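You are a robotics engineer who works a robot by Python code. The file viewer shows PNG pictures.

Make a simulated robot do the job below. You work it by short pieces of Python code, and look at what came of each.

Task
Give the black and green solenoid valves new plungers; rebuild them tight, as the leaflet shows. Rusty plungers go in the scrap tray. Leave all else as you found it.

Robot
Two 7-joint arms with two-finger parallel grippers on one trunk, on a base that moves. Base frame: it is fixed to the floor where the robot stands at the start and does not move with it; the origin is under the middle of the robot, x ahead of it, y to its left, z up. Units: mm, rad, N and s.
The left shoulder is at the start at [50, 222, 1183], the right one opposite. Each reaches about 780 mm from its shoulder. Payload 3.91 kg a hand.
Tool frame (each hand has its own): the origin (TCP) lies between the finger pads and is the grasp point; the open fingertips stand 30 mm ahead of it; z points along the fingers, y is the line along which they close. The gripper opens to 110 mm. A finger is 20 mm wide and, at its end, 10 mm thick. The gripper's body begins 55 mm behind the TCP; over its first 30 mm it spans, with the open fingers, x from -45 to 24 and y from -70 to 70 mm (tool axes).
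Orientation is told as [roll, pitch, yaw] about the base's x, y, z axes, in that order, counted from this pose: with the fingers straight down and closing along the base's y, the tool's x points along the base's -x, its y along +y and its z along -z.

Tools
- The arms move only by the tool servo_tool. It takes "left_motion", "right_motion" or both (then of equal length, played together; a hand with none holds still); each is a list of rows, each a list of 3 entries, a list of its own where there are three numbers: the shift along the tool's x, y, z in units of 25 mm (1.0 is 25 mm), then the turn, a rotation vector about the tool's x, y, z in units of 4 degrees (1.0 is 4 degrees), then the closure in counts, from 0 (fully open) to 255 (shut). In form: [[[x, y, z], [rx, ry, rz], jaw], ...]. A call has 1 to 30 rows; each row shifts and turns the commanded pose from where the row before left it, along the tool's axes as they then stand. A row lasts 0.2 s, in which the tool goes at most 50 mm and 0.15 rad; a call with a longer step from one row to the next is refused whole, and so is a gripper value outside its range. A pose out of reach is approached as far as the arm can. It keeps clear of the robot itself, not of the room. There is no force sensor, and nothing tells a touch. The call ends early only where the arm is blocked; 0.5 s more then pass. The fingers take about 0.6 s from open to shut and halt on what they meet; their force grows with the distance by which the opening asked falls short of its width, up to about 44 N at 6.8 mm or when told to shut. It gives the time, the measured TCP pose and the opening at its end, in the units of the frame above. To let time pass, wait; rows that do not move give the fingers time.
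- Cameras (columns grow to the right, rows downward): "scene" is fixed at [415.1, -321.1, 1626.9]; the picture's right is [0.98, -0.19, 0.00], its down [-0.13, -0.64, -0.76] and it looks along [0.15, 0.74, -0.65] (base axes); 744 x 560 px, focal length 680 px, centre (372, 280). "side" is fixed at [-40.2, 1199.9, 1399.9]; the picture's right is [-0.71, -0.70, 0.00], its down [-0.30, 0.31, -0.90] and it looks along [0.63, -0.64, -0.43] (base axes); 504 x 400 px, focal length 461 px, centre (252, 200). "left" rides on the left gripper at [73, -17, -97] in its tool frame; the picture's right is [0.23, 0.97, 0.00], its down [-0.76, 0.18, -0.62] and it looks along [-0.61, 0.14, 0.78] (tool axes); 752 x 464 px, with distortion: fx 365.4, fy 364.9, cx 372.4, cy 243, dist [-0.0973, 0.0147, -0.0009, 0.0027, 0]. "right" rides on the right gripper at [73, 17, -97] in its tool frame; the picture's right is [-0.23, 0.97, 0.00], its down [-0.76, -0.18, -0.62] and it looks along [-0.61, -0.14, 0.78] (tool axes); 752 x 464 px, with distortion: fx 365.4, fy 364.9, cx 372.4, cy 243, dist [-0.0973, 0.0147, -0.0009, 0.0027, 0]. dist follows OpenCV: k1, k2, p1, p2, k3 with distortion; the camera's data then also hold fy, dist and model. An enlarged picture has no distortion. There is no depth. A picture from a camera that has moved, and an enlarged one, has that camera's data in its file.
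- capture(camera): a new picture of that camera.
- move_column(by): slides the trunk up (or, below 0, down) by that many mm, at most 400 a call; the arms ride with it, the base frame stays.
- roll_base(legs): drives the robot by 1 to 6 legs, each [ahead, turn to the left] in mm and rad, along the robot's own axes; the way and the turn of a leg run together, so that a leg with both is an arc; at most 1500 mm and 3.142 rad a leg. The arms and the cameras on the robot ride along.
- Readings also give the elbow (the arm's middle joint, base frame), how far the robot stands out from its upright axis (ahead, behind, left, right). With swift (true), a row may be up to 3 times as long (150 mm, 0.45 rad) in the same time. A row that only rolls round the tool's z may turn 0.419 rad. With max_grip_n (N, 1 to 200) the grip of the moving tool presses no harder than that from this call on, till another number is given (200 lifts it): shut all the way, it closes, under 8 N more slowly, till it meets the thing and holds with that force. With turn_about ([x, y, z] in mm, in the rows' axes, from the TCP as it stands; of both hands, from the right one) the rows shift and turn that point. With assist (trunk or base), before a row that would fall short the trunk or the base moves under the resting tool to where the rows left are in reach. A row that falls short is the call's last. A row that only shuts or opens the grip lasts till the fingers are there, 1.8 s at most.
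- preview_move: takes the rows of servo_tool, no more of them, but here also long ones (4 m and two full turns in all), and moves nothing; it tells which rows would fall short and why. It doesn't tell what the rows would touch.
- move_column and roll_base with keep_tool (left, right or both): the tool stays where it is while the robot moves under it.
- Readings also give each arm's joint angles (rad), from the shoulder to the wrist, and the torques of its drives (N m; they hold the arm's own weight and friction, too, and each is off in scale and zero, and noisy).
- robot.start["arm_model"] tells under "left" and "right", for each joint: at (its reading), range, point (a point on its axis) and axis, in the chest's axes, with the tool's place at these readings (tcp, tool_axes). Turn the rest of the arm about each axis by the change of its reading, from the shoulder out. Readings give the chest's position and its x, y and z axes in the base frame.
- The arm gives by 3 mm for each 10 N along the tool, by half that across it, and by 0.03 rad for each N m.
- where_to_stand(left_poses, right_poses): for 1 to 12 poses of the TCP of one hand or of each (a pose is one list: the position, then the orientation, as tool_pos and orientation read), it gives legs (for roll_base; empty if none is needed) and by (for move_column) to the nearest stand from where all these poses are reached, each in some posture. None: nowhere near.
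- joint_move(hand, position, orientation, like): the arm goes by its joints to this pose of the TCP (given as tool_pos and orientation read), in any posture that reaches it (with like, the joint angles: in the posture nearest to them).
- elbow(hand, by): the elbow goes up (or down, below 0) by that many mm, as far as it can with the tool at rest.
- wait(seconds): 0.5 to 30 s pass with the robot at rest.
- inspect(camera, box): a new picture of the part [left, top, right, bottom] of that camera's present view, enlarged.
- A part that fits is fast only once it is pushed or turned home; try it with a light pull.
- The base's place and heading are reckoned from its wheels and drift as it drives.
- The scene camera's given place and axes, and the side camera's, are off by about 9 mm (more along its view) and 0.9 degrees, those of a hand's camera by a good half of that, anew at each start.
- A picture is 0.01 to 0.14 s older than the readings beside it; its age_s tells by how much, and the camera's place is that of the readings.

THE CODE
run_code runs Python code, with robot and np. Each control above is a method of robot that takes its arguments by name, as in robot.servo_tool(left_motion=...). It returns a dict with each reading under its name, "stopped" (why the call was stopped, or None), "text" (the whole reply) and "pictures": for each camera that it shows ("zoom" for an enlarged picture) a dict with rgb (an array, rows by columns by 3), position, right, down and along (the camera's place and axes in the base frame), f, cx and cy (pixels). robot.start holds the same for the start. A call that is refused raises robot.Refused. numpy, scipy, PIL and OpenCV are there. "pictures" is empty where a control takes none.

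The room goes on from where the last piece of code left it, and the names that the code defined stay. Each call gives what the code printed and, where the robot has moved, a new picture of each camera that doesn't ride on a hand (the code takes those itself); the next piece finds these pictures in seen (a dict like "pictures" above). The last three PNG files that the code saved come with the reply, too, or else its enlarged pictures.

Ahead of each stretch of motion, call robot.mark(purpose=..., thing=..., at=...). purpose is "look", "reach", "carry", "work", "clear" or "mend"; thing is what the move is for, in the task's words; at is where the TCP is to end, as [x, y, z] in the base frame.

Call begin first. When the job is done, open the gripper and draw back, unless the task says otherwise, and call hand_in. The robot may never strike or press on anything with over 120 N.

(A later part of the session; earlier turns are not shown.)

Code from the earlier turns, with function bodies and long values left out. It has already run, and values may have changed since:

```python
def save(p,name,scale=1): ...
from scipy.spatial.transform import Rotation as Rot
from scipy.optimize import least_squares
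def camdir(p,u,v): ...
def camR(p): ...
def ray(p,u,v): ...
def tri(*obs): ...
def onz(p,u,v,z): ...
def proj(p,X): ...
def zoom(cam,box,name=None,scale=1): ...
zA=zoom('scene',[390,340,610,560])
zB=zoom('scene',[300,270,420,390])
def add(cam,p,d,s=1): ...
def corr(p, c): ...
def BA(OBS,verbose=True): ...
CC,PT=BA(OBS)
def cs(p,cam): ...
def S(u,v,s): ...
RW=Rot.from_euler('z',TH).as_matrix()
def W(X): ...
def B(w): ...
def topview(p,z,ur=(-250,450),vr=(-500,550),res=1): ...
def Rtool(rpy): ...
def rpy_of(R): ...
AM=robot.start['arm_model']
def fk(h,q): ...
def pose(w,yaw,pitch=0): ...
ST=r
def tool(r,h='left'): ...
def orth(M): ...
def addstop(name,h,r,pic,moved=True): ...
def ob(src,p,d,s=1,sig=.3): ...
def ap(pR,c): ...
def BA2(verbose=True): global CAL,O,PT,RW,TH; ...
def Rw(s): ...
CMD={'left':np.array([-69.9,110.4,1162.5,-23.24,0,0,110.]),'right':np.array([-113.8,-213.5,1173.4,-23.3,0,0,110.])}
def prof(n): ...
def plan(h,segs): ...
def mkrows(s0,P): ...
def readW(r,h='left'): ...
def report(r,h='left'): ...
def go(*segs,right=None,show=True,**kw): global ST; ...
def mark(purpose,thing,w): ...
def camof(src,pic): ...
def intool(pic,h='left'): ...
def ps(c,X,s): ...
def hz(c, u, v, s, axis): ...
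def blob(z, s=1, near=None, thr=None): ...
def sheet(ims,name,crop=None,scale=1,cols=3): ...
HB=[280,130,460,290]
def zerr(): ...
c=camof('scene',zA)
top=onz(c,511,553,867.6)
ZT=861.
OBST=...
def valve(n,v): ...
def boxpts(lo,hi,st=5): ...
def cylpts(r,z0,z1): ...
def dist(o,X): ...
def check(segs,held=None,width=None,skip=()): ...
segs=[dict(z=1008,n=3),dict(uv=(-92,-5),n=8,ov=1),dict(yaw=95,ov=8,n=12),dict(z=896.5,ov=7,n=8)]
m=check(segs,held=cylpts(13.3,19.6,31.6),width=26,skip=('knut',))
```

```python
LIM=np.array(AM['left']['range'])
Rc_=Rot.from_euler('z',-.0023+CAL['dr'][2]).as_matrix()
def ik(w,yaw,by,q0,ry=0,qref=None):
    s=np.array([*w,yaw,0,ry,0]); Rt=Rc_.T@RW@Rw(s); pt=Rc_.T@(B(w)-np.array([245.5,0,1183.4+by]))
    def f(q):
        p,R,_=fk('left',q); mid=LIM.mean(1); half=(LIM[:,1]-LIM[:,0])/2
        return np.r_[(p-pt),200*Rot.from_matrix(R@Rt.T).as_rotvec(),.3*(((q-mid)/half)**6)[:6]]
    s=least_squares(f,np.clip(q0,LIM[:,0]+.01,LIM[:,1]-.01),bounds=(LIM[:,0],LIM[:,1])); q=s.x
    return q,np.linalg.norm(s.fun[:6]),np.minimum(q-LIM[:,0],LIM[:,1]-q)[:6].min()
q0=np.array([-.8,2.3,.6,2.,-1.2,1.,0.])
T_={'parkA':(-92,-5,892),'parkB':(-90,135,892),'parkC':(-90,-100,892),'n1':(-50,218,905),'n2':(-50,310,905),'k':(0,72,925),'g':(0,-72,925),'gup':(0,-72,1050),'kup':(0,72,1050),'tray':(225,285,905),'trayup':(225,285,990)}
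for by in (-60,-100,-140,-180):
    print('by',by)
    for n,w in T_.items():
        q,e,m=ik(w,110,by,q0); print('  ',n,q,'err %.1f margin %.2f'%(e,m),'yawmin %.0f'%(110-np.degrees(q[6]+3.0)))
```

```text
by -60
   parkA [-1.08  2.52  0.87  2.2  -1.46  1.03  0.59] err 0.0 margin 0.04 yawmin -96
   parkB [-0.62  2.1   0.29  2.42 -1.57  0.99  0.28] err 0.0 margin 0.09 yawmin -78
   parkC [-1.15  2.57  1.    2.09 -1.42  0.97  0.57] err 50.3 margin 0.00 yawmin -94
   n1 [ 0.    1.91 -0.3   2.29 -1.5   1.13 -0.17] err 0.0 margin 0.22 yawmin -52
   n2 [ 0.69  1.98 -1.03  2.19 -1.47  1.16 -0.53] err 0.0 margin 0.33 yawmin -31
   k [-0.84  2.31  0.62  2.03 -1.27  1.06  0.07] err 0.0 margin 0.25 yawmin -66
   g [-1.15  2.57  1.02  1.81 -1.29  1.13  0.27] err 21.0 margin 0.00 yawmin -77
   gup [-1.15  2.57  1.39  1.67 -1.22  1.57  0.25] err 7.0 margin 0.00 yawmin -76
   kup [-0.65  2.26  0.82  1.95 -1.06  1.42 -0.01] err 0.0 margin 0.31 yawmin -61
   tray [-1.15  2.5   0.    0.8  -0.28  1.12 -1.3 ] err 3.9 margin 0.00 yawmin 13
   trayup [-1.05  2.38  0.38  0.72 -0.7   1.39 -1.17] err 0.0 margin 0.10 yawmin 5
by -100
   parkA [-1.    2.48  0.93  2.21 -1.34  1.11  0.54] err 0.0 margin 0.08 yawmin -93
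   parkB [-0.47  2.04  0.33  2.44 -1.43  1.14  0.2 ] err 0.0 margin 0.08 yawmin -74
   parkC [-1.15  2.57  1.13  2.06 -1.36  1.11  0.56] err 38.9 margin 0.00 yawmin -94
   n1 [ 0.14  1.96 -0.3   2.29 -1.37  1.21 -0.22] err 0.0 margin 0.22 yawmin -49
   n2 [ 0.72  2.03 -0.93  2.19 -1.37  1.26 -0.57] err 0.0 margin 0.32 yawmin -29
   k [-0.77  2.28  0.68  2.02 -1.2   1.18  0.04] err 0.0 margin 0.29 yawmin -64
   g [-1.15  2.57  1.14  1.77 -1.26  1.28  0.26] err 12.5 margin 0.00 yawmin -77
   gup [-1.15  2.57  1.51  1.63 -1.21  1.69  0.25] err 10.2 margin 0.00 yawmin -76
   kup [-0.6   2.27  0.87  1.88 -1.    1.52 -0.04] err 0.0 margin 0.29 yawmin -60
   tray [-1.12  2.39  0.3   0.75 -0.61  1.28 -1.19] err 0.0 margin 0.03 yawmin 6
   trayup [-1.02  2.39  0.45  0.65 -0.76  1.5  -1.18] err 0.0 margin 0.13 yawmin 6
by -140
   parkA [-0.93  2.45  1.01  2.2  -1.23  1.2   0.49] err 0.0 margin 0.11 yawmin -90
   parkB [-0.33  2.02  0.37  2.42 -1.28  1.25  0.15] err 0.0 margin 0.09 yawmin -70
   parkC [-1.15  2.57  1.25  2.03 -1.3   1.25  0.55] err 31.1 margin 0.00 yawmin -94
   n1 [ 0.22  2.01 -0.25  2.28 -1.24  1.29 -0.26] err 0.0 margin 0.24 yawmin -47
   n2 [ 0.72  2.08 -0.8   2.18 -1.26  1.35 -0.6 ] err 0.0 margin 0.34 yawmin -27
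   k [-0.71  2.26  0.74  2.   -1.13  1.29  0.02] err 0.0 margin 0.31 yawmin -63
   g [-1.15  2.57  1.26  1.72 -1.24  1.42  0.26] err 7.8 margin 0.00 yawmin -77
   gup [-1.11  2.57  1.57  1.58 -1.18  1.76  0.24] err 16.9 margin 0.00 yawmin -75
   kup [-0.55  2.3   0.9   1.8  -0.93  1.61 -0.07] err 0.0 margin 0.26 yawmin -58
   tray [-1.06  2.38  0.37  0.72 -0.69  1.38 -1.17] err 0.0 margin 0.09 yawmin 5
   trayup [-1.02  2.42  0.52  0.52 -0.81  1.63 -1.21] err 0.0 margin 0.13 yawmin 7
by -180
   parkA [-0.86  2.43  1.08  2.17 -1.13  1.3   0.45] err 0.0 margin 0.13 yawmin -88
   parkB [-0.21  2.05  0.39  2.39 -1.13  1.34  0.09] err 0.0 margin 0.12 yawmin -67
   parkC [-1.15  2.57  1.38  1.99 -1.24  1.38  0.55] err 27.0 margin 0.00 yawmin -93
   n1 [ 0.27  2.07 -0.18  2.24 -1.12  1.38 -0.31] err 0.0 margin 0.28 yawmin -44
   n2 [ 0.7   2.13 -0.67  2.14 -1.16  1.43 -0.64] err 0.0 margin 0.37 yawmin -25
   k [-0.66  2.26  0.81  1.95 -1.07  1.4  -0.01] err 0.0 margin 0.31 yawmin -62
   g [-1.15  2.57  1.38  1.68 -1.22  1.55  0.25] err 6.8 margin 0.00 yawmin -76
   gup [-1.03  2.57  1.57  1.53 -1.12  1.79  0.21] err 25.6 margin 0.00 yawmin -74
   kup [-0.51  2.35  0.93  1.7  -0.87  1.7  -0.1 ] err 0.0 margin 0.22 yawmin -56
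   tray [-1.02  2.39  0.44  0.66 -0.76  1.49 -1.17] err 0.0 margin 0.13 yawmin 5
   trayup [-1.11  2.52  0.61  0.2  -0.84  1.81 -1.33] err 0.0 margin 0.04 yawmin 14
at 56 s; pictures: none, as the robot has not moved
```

```python
qn=np.array([1.8,.5,-1.9,2.,-1.0,1.3,0.])
for by in (0,-25,-80):
    print('by',by)
    for n,w in T_.items():
        q,e,m=ik(w,110,by,qn); el=fk('left',q)[2][3]; print('  ',n,q,'err %.1f margin %.2f'%(e,m),'yawmin %.0f'%(110-np.degrees(q[6]+3.0)),'elbow',el)
print('present branch, by 0/-25')
for by in (0,-25):
  for w in [(-92,-5,892),(-92,20,892),(-92,40,892),(-72,72,905),(-90,135,892),(-50,218,905),(-50,310,905),(0,72,925)]:
    q,e,m=ik(w,110,by,q0); print('  ',by,w,q,'err %.1f margin %.2f'%(e,m))
```

```text
by 0
   parkA [ 1.4   0.77 -1.76  2.14 -1.84  1.38  0.59] err 0.0 margin 0.37 yawmin -96 elbow [272.51 416.37 -42.  ]
   parkB [ 1.16  1.33 -1.57  2.36 -1.92  1.36  0.25] err 0.0 margin 0.15 yawmin -76 elbow [131.94 506.83 -35.37]
   parkC [ 1.45  0.44 -1.77  1.86 -1.75  1.36  0.64] err 0.0 margin 0.64 yawmin -98 elbow [324.79 331.8  -38.18]
   n1 [-0.27  1.76 -0.18  2.24 -1.72  1.1  -0.1 ] err 0.0 margin 0.27 yawmin -56 elbow [ 83.09 515.18  45.26]
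   n2 [ 0.47  1.9  -1.03  2.14 -1.6   0.97 -0.47] err 0.0 margin 0.37 yawmin -35 elbow [ 23.37 509.45  75.85]
   k [ 1.48  1.05 -1.7   2.   -1.7   1.4   0.15] err 0.0 margin 0.51 yawmin -70 elbow [214.73 470.3  -16.93]
   g [ 1.54  0.56 -1.75  1.69 -1.62  1.38  0.32] err 0.0 margin 0.63 yawmin -80 elbow [312.06 364.14 -12.47]
   gup [ 1.91  0.55 -1.83  1.7  -1.29  1.46  0.28] err 0.0 margin 0.55 yawmin -78 elbow [299.98 362.03  83.29]
   kup [ 1.98  1.04 -1.86  2.01 -1.36  1.54  0.12] err 0.0 margin 0.47 yawmin -69 elbow [205.96 469.02  61.1 ]
   tray [ 1.4   0.91 -1.6   0.67 -1.5   1.38 -1.06] err 0.0 margin 0.63 yawmin -1 elbow [245.54 444.67 -35.35]
   trayup [ 1.64  0.95 -1.76  0.75 -1.45  1.52 -1.03] err 0.0 margin 0.49 yawmin -3 elbow [237.97 453.6    9.97]
by -25
   parkA [ 1.49  0.78 -1.77  2.17 -1.76  1.39  0.6 ] err 0.0 margin 0.34 yawmin -96 elbow [274.12 417.8  -22.09]
   parkB [ 1.28  1.36 -1.6   2.39 -1.84  1.41  0.24] err 0.0 margin 0.12 yawmin -76 elbow [129.49 508.69 -24.21]
   parkC [ 1.52  0.45 -1.78  1.89 -1.68  1.37  0.64] err 0.0 margin 0.62 yawmin -99 elbow [326.47 332.93 -16.82]
   n1 [-0.16  1.85 -0.25  2.27 -1.61  1.08 -0.12] err 0.0 margin 0.25 yawmin -55 elbow [ 81.52 509.39  74.22]
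   n2 [ 0.6   1.93 -1.06  2.17 -1.55  1.06 -0.5 ] err 0.0 margin 0.35 yawmin -33 elbow [  8.17 506.97  78.3 ]
   k [ 1.58  1.06 -1.73  2.02 -1.63  1.43  0.15] err 0.0 margin 0.50 yawmin -70 elbow [213.75 471.52  -1.48]
   g [ 1.61  0.57 -1.77  1.71 -1.56  1.39  0.32] err 0.0 margin 0.61 yawmin -80 elbow [311.71 365.16   6.84]
   gup [ 1.98  0.54 -1.85  1.68 -1.23  1.48  0.25] err 0.0 margin 0.53 yawmin -76 elbow [294.69 359.39 101.42]
   kup [ 2.07  1.02 -1.9   1.99 -1.29  1.57  0.11] err 0.0 margin 0.44 yawmin -68 elbow [203.03 466.5   76.65]
   tray [ 1.47  0.93 -1.65  0.71 -1.49  1.42 -1.04] err 0.0 margin 0.59 yawmin -2 elbow [242.06 449.4  -21.67]
   trayup [ 1.72  0.95 -1.8   0.75 -1.43  1.56 -1.03] err 0.0 margin 0.45 yawmin -3 elbow [237.9  452.74  22.85]
by -80
   parkA [ 1.7   0.79 -1.79  2.21 -1.58  1.41  0.59] err 0.0 margin 0.31 yawmin -96 elbow [272.78 419.17  23.48]
   parkB [ 1.59  1.38 -1.69  2.43 -1.64  1.5   0.24] err 0.0 margin 0.08 yawmin -75 elbow [125.38 510.81  -0.97]
   parkC [ 1.7   0.45 -1.79  1.92 -1.51  1.38  0.64] err 0.0 margin 0.59 yawmin -98 elbow [324.77 333.98  31.41]
   n1 [ 0.08  1.93 -0.31  2.29 -1.43  1.17 -0.19] err 0.0 margin 0.22 yawmin -51 elbow [ 61.08 502.65 101.01]
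   n2 [ 0.71  2.01 -0.98  2.19 -1.42  1.21 -0.55] err 0.0 margin 0.32 yawmin -30 elbow [-13.63 499.16  90.68]
   k [ 1.8   1.06 -1.81  2.03 -1.48  1.49  0.14] err 0.0 margin 0.49 yawmin -70 elbow [210.26 471.62  32.89]
   g [ 1.78  0.56 -1.8   1.72 -1.41  1.43  0.3 ] err 0.0 margin 0.58 yawmin -79 elbow [307.26 364.87  49.39]
   gup [ 2.14  0.51 -1.9   1.61 -1.08  1.53  0.19] err 0.0 margin 0.48 yawmin -73 elbow [280.65 350.7  138.81]
   kup [ 2.26  0.98 -1.96  1.92 -1.16  1.64  0.06] err 0.0 margin 0.37 yawmin -66 elbow [195.57 458.16 110.04]
   tray [ 1.63  0.95 -1.75  0.75 -1.45  1.51 -1.03] err 0.0 margin 0.50 yawmin -3 elbow [238.1  453.59   7.38]
   trayup [ 1.86  0.91 -1.9   0.69 -1.38  1.65 -1.06] err 0.0 margin 0.36 yawmin -1 elbow [241.39 445.29  50.8 ]
present branch, by 0/-25
   0 (-92, -5, 892) [-1.15  2.57  0.72  2.18 -1.61  0.84  0.65] err 12.9 margin 0.00
   0 (-92, 20, 892) [-1.15  2.55  0.68  2.2  -1.65  0.85  0.66] err 0.0 margin 0.00
   0 (-92, 40, 892) [-1.12  2.49  0.63  2.24 -1.68  0.85  0.64] err 0.0 margin 0.03
   0 (-72, 72, 905) [-1.    2.39  0.52  2.24 -1.62  0.83  0.47] err 0.0 margin 0.15
   0 (-90, 135, 892) [-0.86  2.23  0.25  2.36 -1.79  0.78  0.44] err 0.0 margin 0.15
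   0 (-50, 218, 905) [-0.27  1.76 -0.18  2.24 -1.72  1.1  -0.1 ] err 0.0 margin 0.27
   0 (-50, 310, 905) [ 0.47  1.9  -1.03  2.14 -1.6   0.97 -0.47] err 0.0 margin 0.37
   0 (0, 72, 925) [-0.98  2.38  0.55  2.   -1.37  0.89  0.13] err 0.0 margin 0.17
   -25 (-92, -5, 892) [-1.15  2.57  0.8   2.17 -1.56  0.94  0.64] err 0.6 margin 0.00
   -25 (-92, 20, 892) [-1.1   2.5   0.73  2.23 -1.58  0.92  0.62] err 0.0 margin 0.05
   -25 (-92, 40, 892) [-1.05  2.45  0.66  2.27 -1.6   0.9   0.59] err 0.0 margin 0.10
   -25 (-72, 72, 905) [-0.93  2.35  0.55  2.27 -1.54  0.9   0.42] err 0.0 margin 0.22
   -25 (-90, 135, 892) [-0.76  2.17  0.26  2.39 -1.69  0.87  0.36] err 0.0 margin 0.12
   -25 (-50, 218, 905) [-0.16  1.85 -0.25  2.27 -1.61  1.08 -0.12] err 0.0 margin 0.25
   -25 (-50, 310, 905) [ 0.6   1.93 -1.06  2.17 -1.55  1.06 -0.5 ] err 0.0 margin 0.35
   -25 (0, 72, 925) [-0.92  2.35  0.57  2.02 -1.33  0.96  0.1 ] err 0.0 margin 0.22
at 56 s; pictures: none, as the robot has not moved
```

```python
CMD['left'][:4]=[-91.7,-4.1,917.5,97.3]
_go=go
def go(*segs,pre=True,**kw):
    if segs and pre:
        P=plan('left',segs)
        t=robot.preview_move(left_motion=mkrows(CMD['left'],P[:30]))['text']
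        if 'every row is in reach' not in t: raise RuntimeError('preview: '+t)
    r=_go(*segs,**kw)
    if 'out of reach' in r['text']: print(r['text']); raise RuntimeError('fell short')
    return r
mark('carry','nut of the black solenoid valve',(-92,32,894))
segs=[dict(uv=(-92,32),yaw=80,n=5),dict(z=895.5,ov=3,n=5)]
check(segs,held=cylpts(13.3,19.6,31.6),width=26)
go(*segs)
z2=zoom('scene',[385,400,465,480],'a.png',1.2)
z3=zoom('side',[335,170,385,220],'b.png',2)
z1=zoom('left',HB,'c.png',1.2)
```

```text
rows 7 max step 14.0 6.7 near: {('body', 'kcoil'): 5.0, ('body', 'bcoil'): 5.9, ('body', 'bplug'): 6.5, ('body', 'kplug'): 6.5}
left cmd [-92.   32.  895.5  80.    0.    0.    0. ] | err [-0.79 -0.2  -0.8 ] rot [-0.02  0.24 -0.04] open 24.7 stopped None
   q [-1.17  2.48  0.7   2.23 -1.68  0.9   0.11] tq [ 9.58  0.82  3.71  0.46 -0.12 -0.07  0.08] chest [243.5, -0.4, 1183.2]
at 58 s; pictures: scene, side, a.png, b.png, c.png
```

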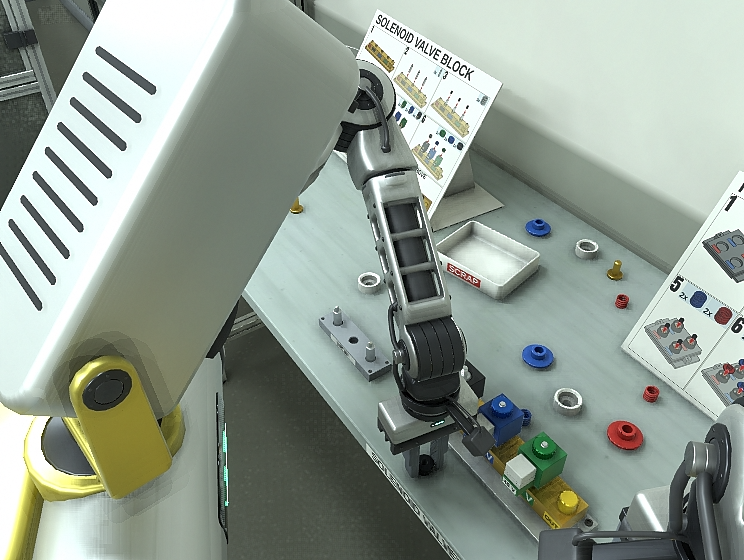

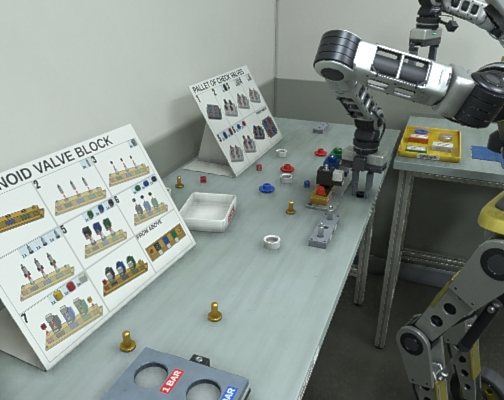

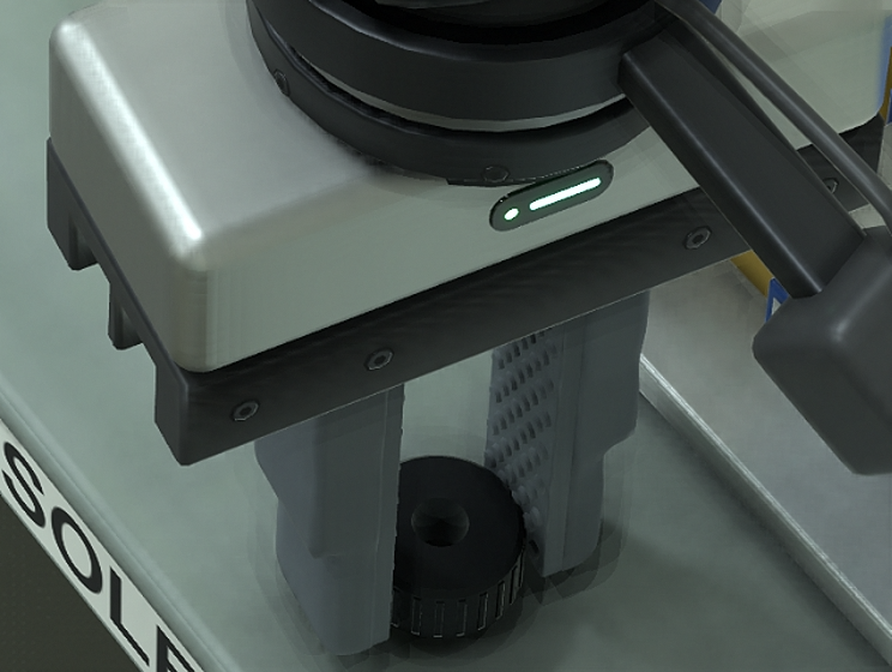

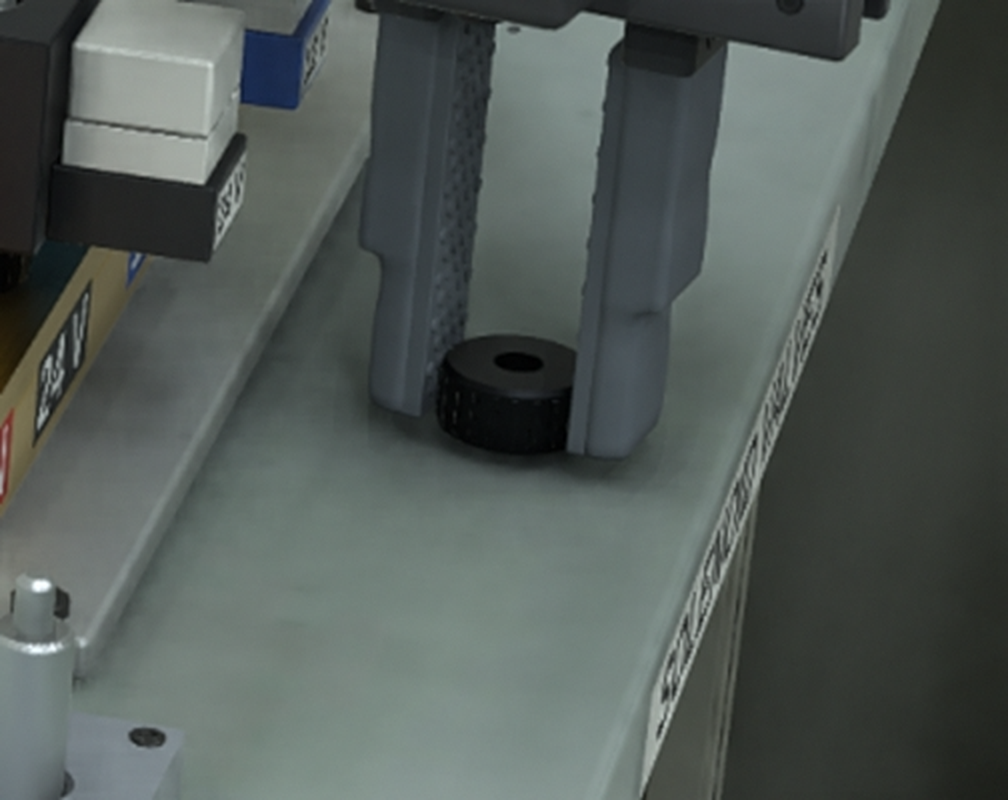

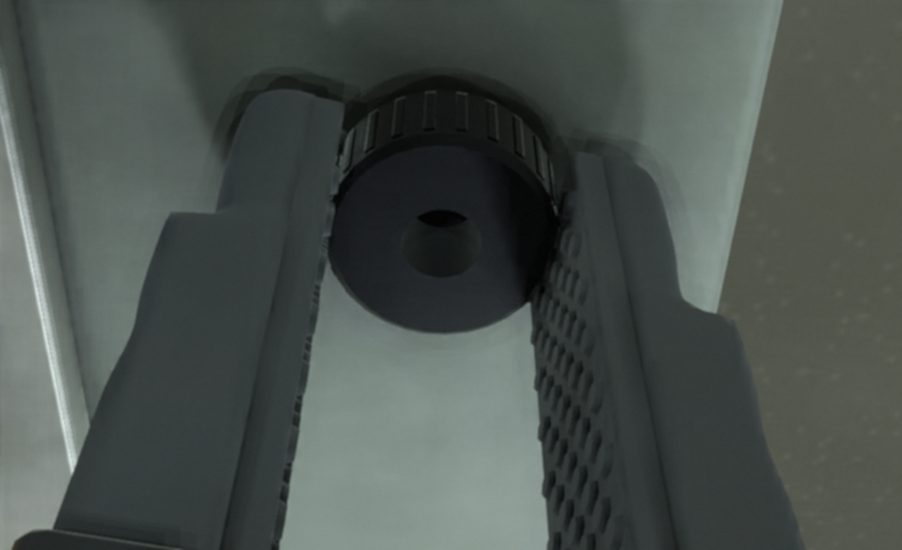

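```python
def tri2(zs,a,sa,zd,b,sb):
    X,e=tri((camof('scene',zs),*S(*a,sa)),(camof('side',zd),*S(*b,sb))); print('tri',X,e); return X
tri2(z2,(440,521),1.2,z3,(518,362),2)
print('in hand z',hz(intool(z1),442,243,1.2,(0,0)))
go(dict(z=893.2,n=2))
z2=zoom('scene',[385,400,465,480],'a.png',1.2)
z3=zoom('side',[335,170,385,220],'b.png',2)
z1=zoom('left',HB,'c.png',1.2)
```

```text
tri [-92.82  31.05 875.07] [0.01 0.01]
in hand z (np.float64(21.08915528031774), np.float64(-0.06518819958011635))
left cmd [-92.   32.  893.2  80.    0.    0.    0. ] | err [0.19 0.58 0.3 ] rot [-0.14  0.2  -0.04] open 24.7 stopped None
   q [-1.16  2.49  0.69  2.22 -1.67  0.89  0.11] tq [10.07  0.77  3.91  0.16 -0.04  0.04  0.02] chest [243.5, -0.4, 1183.1]
at 59 s; pictures: scene, side, a.png, b.png, c.png
```

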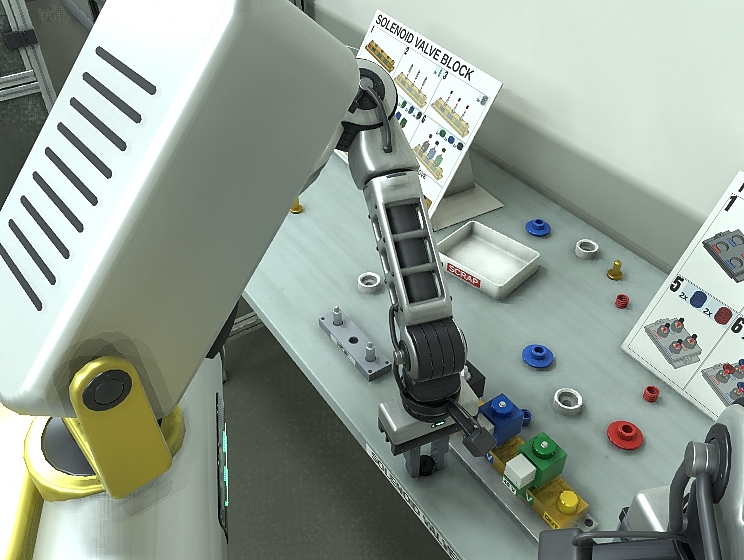

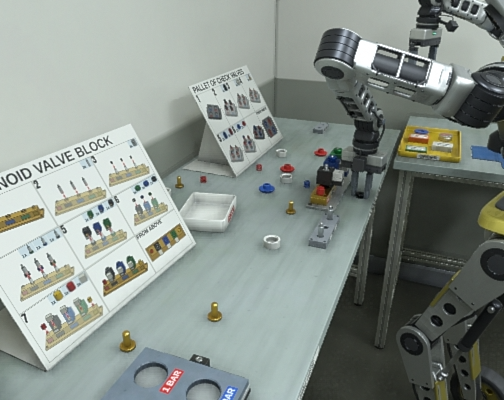

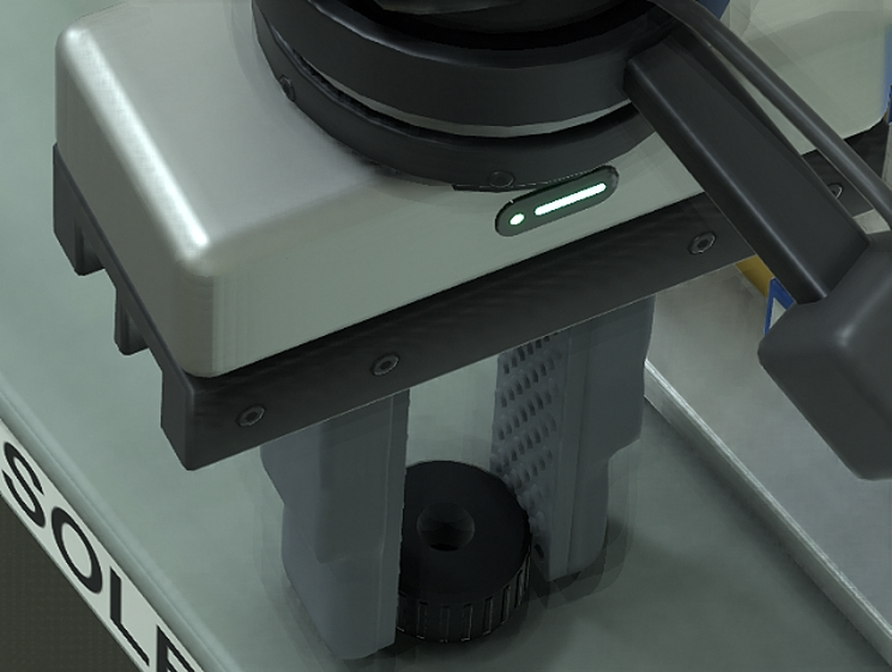

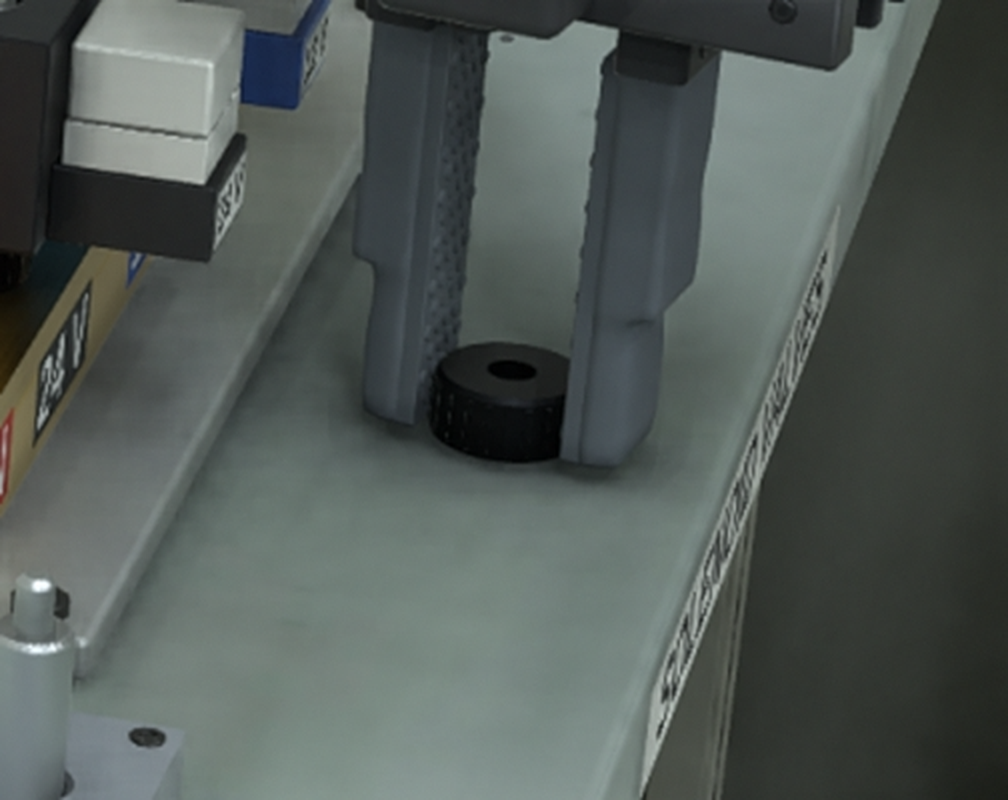

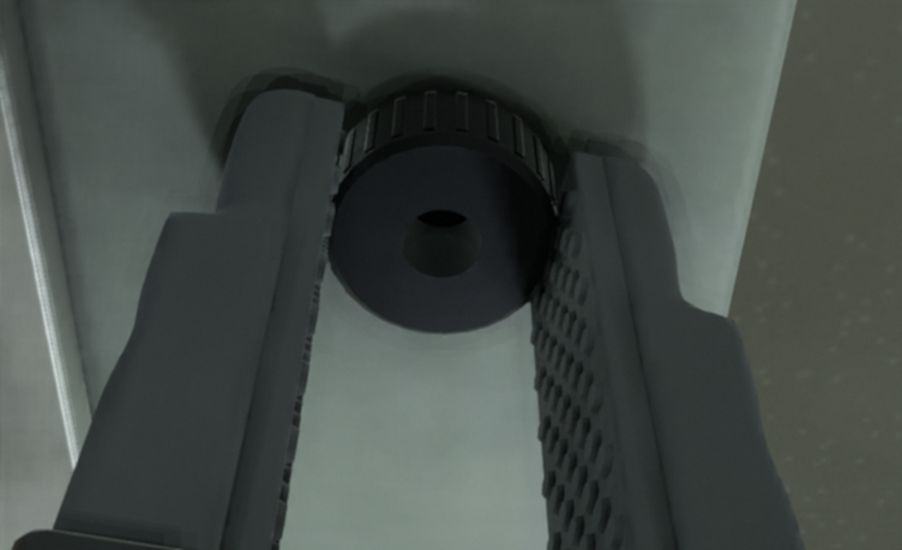

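```python
tri2(z2,(445,526),1.2,z3,(511,369),2)
mark('clear','nut of the black solenoid valve',(-92,32,990))
go(dict(op=36,n=1),show=False)
OBST['pnut']=('c',(-92,32),13.3,873.5)
mark('reach','coil of the black solenoid valve',(0,72,950))
segs=[dict(z=1005,n=6),dict(yaw=0,n=13,ov=4),dict(uv=(0,72),op=52,n=8,ov=11),dict(z=950,ov=1,n=5)]
if check(segs)>2:
    go(*segs)
    z1=zoom('left',[240,60,500,300],'a.png',1.4)
    z2=zoom('scene',[410,340,510,440],'b.png',1.3)
    zn=zoom('scene',[405,445,445,485],'c.png',1); zn2=zoom('side',[350,182,372,204])
```

```text
tri [-91.85  30.8  873.41] [0.12 0.12]
rows 19 max step 33.8 8.0 near: {('fing', 'bplug'): 11.6, ('fing', 'pnut'): 4.8, ('body', 'bcoil'): 5.5, ('body', 'bplug'): 5.9, ('body', 'kcoil'): 4.4, ('body', 'kplug'): 5.9, ('fing', 'kcoil'): 6.0, ('fing', 'red'): 8.8, ('fing', 'bcoil'): 9.0}
left cmd [  0.  72. 950.   0.   0.   0.  52.] | err [-2.01  0.53 -2.4 ] rot [-0.17  0.4  -0.08] open 51.7 stopped None
   q [-0.98  2.29  0.66  2.02 -1.37  1.02 -1.8 ] tq [10.34  2.38  4.62 -0.84 -0.09 -0.03  0.07] chest [243.4, -0.5, 1183.1]
at 64 s; pictures: scene, side, a.png, b.png, c.png
```

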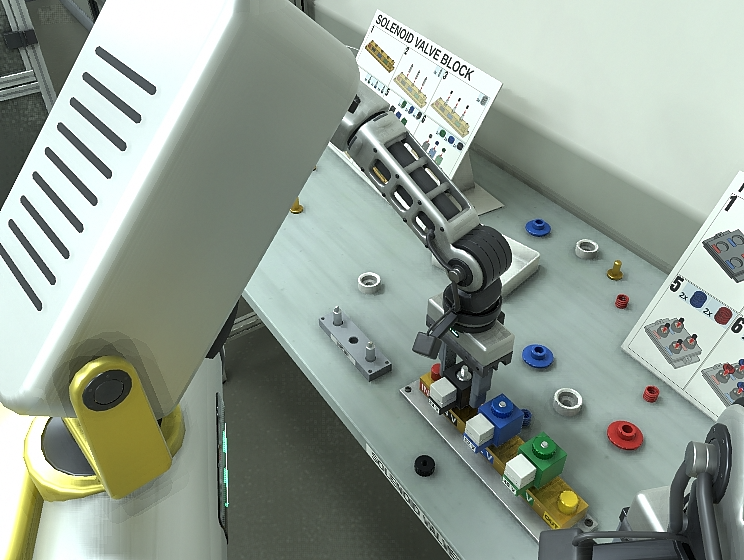

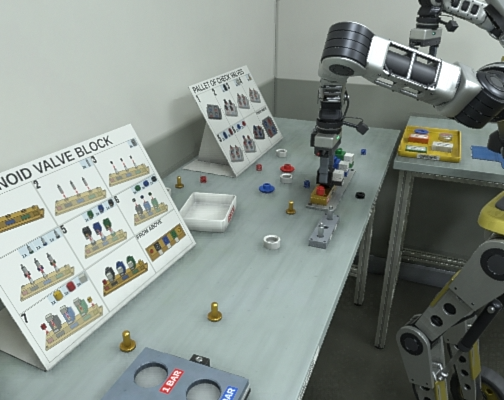

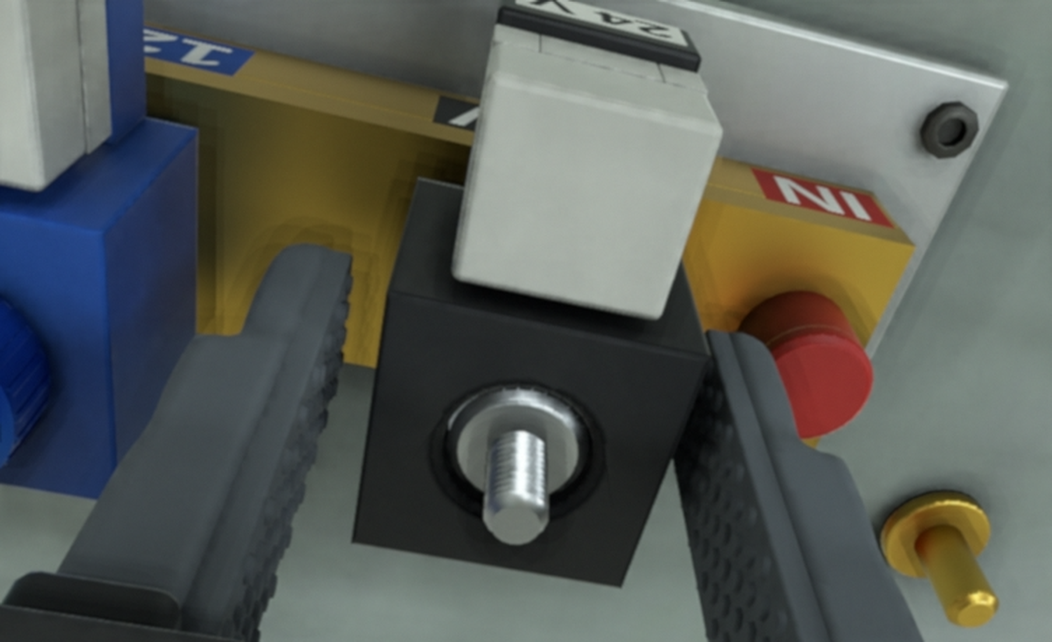

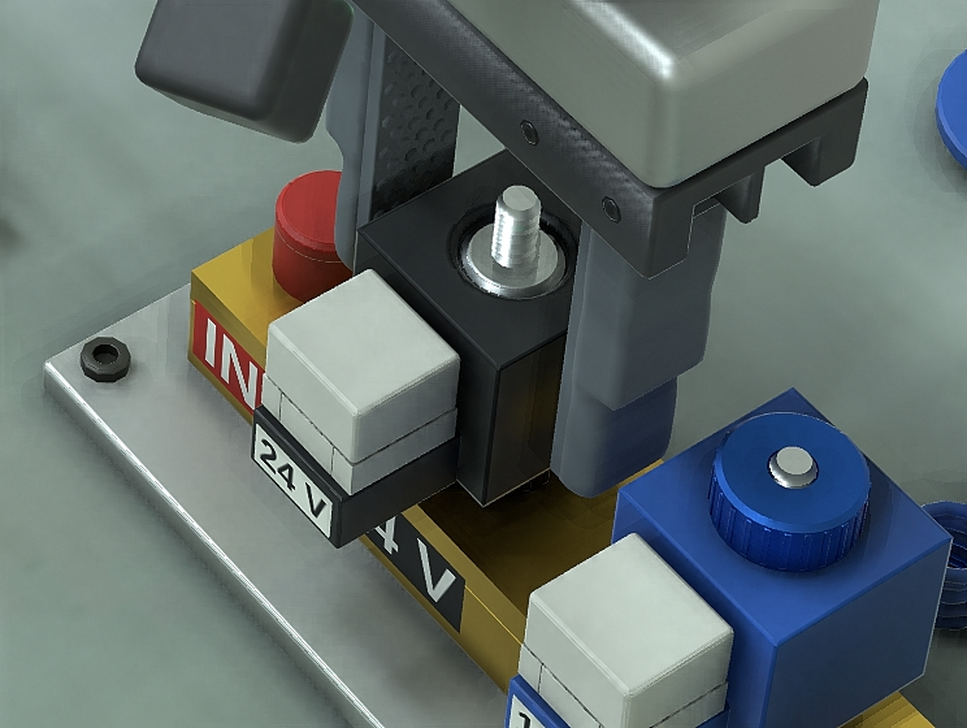

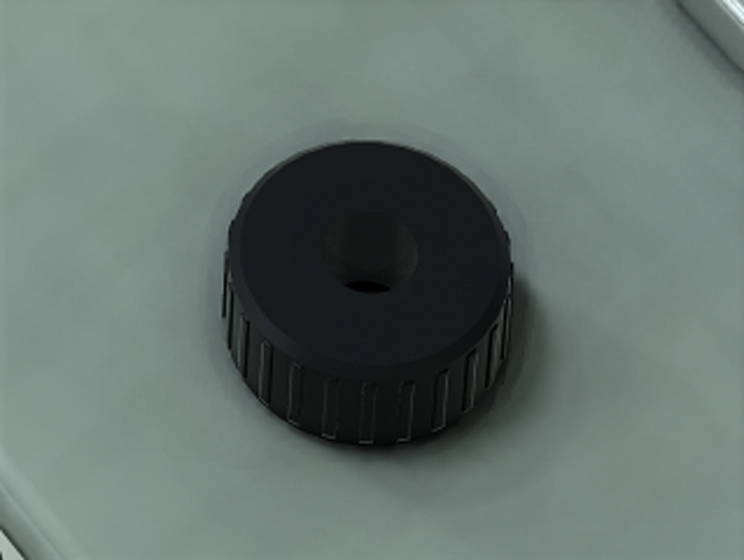

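```python
LM={n:W(PT[n]) for n in PT}
def pnp(*obs,rs=.15,sync=False):
    # obs: (pic, scale, {name or xyz: (u,v)})
    s0=CMD['left'].copy(); he,Rh=CAL['HE']['left']; D=[]
    for pic,sc,d in obs:
        for k,uv in d.items(): D.append((np.array(LM[k] if isinstance(k,str) else k,float),camdir(pic,*S(*uv,sc)),k))
    _,Rr=readW(ST)
    def f(x,det=False):
        s=s0.copy(); s[:6]+=x; R=Rw(s); o=s[:3]+R@he; Rc=R@Rh; r=[]
        for P,d,k in D:
            q=Rc.T@(P-o); r+=list((q[:2]/q[2]-d[:2])*q[2]/np.linalg.norm(d)/.25)
        if det: return np.array(r).reshape(-1,2)*.25
        return np.r_[r,x[:3]/3,np.degrees(Rot.from_matrix(R@Rr.T).as_rotvec())/rs]
    x=least_squares(f,np.zeros(6)).x; print('true',(s0[:6]+x),'off',x,'res',np.linalg.norm(f(x,True),axis=1)); return s0[:6]+x
T=pnp((z1,1.4,dict(kS=(515,525),s1=(951,128),red=(817,388),brass=(975,609),bFI=(914,245),cFO=(388,290),cBO=(351,542),cBI=(622,587))))
c=camof('scene',zn); print('nut',onz(c,370,252,873.4))
```

```text
true [ -0.82  71.91 949.45  -0.21   0.02   0.33] off [-0.82 -0.09 -0.55 -0.21  0.02  0.33] res [0.17 0.15 0.63 0.51 0.46 0.25 0.29 0.1 ]
nut [-92.3   30.29 873.4 ]
at 64 s; pictures: none, as the robot has not moved
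```

```python
go(dict(op=0,n=1))
za=zoom('left',[240,60,500,300],'a.png',1.2)
mark('carry','coil of the black solenoid valve',(-72,88,903))
go(dict(dz=10,n=3))
z1=zoom('left',[240,60,500,300],'b.png',1.2)
z2=zoom('scene',[410,340,510,440],'c.png',1.3)
```

```text
left cmd [  0.  72. 950.   0.   0.   0.   0.] | err [-1.66  0.6  -2.3 ] rot [-0.17  0.4  -0.08] open 39.3 stopped None
   q [-0.98  2.29  0.66  2.02 -1.37  1.02 -1.8 ] tq [ 9.78  3.36  4.69 -1.26 -0.01  0.08  0.03] chest [243.5, -0.5, 1183.1]
left cmd [  0.  72. 960.   0.   0.   0.   0.] | err [-1.37  1.02 -1.6 ] rot [-0.11  0.52 -0.08] open 39.3 stopped None
   q [-0.95  2.29  0.67  2.02 -1.35  1.05 -1.82] tq [11.27  3.43  5.25 -2.22 -0.25  0.05  0.01] chest [243.5, -0.5, 1183.1]
at 65 s; pictures: scene, side, a.png, b.png, c.png
```

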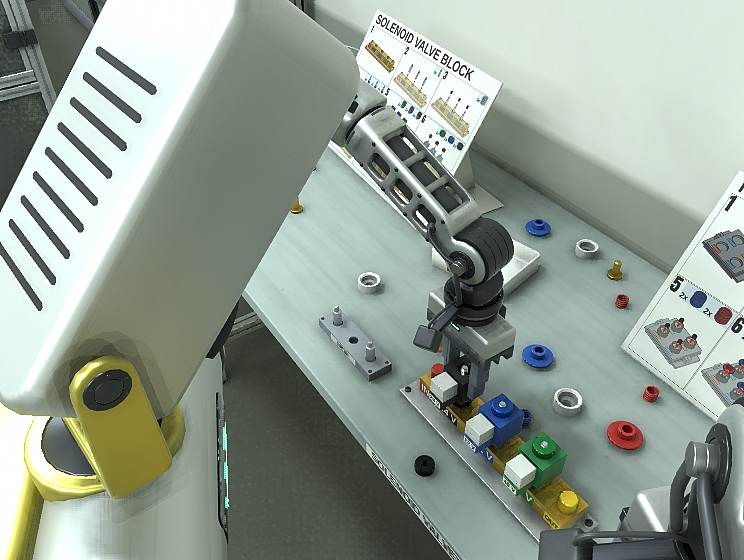

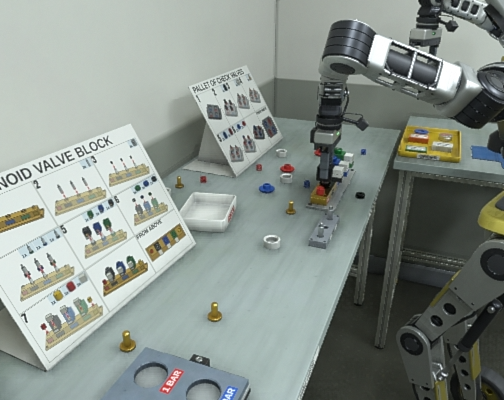

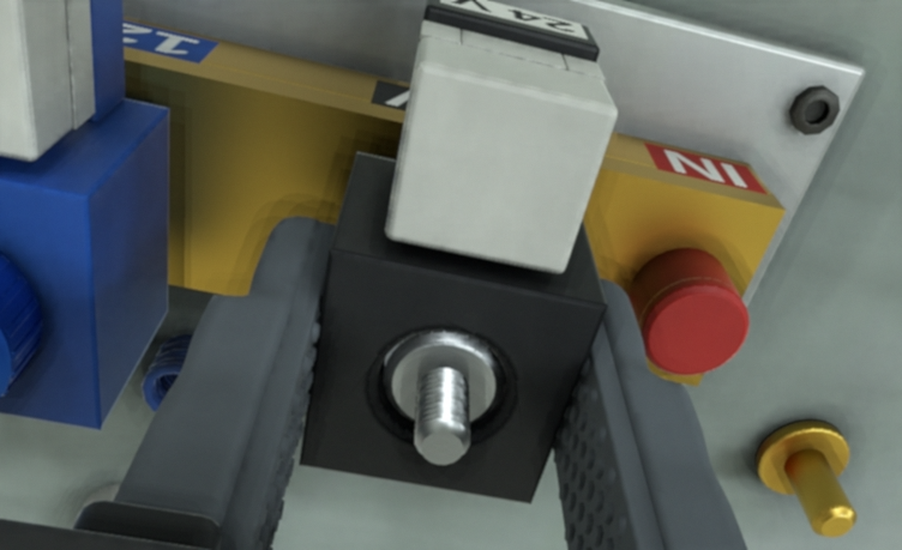

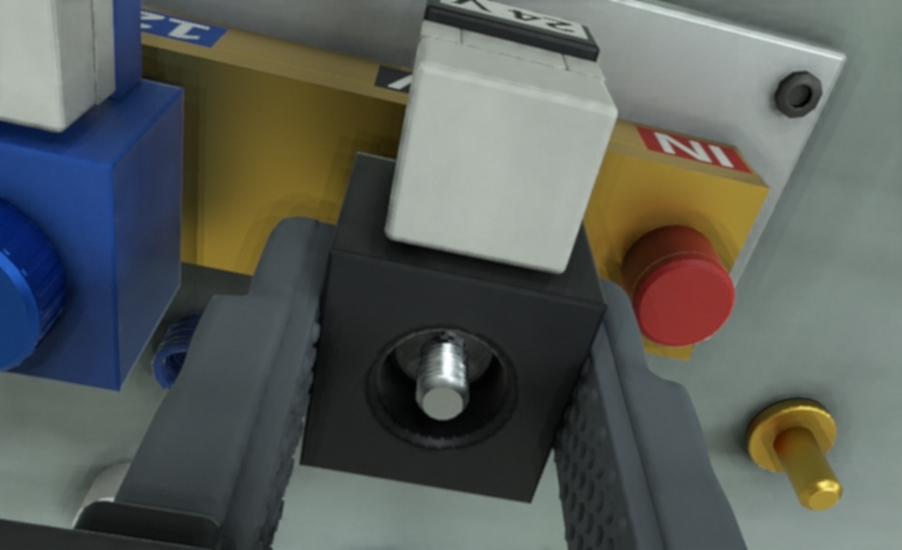

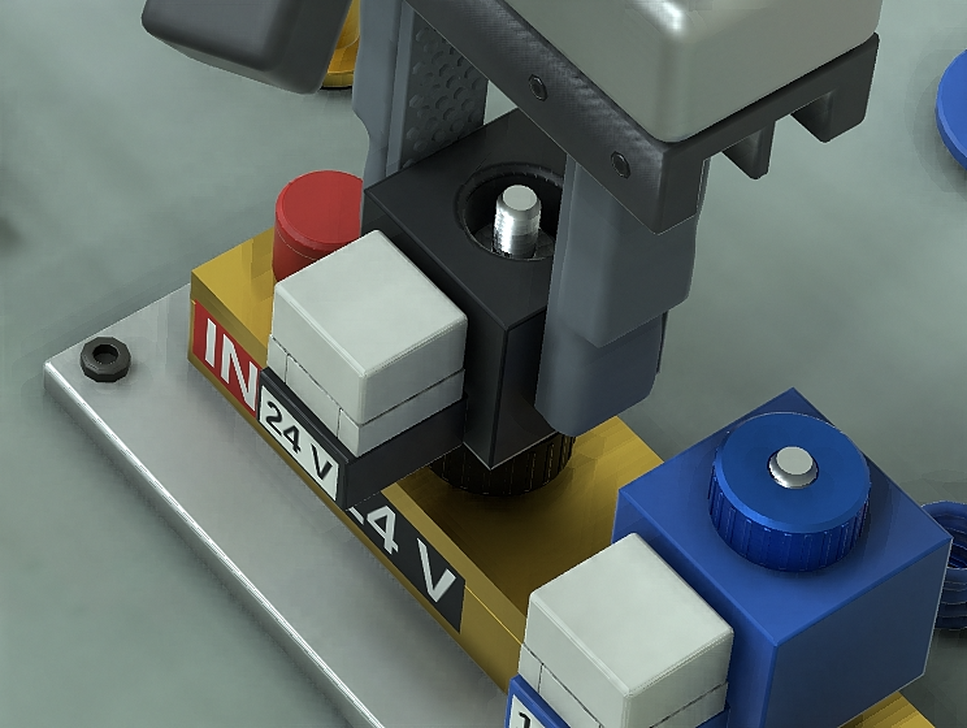

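```python
for n in('kcoil','kplug'): OBST.pop(n)
OBST['ktube']=('c',(0,72),9.5,945); OBST['kcollar']=('c',(0,72),15,908.5)
COIL=np.vstack([boxpts((-20,-20,4),(20,20,41)),boxpts((20,-13.5,6),(48,13.5,41))])
segs=[dict(z=1012,n=5),dict(uv=(-72,86),n=6,ov=1),dict(z=904.5,ov=2,n=7)]
check(segs,held=COIL,width=40)
P=plan('left',segs); print(P[:,:3])
```

```text
rows 15 max step 26.9 0.0 near: {('fing', 'ktube'): 10.6, ('held', 'knut'): -4.0, ('held', 'ktube'): -9.5, ('held', 'kcollar'): 11.8, ('held', 'plate'): 8.0}
[[   0.     72.    962.66]
 [   0.     72.    975.97]
 [   0.     72.    996.03]
 [   0.     72.   1009.34]
 [  -2.22   72.43 1012.  ]
 [ -14.22   74.77 1012.  ]
 [ -36.     79.   1012.  ]
 [ -57.78   83.23 1012.  ]
 [ -69.78   85.57 1009.51]
 [ -72.     86.    996.08]
 [ -72.     86.    971.69]
 [ -72.     86.    944.81]
 [ -72.     86.    920.42]
 [ -72.     86.    906.99]
 [ -72.     86.    904.5 ]]
at 65 s; pictures: none, as the robot has not moved
```

```python
segs=[dict(z=1012,n=5),dict(uv=(-72,86),n=6,ov=1),dict(z=902.7,ov=2,n=8)]
go(*segs)
z2=zoom('scene',[365,370,465,470],'a.png',1.3)
z3=zoom('side',[320,170,380,225],'b.png',2)
z1=zoom('left',[240,60,500,300],'c.png',1.2)
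```

```text
left cmd [-72.   86.  902.7   0.    0.    0.    0. ] | err [-1.23  0.3  -1.4 ] rot [-0.17  0.46 -0.14] open 39.3 stopped None
   q [-1.    2.31  0.51  2.26 -1.65  0.86 -1.49] tq [ 8.47  2.    3.85 -0.36 -0.01 -0.05  0.01] chest [243.9, -0.8, 1183.8]
at 69 s; pictures: scene, side, a.png, b.png, c.png
```

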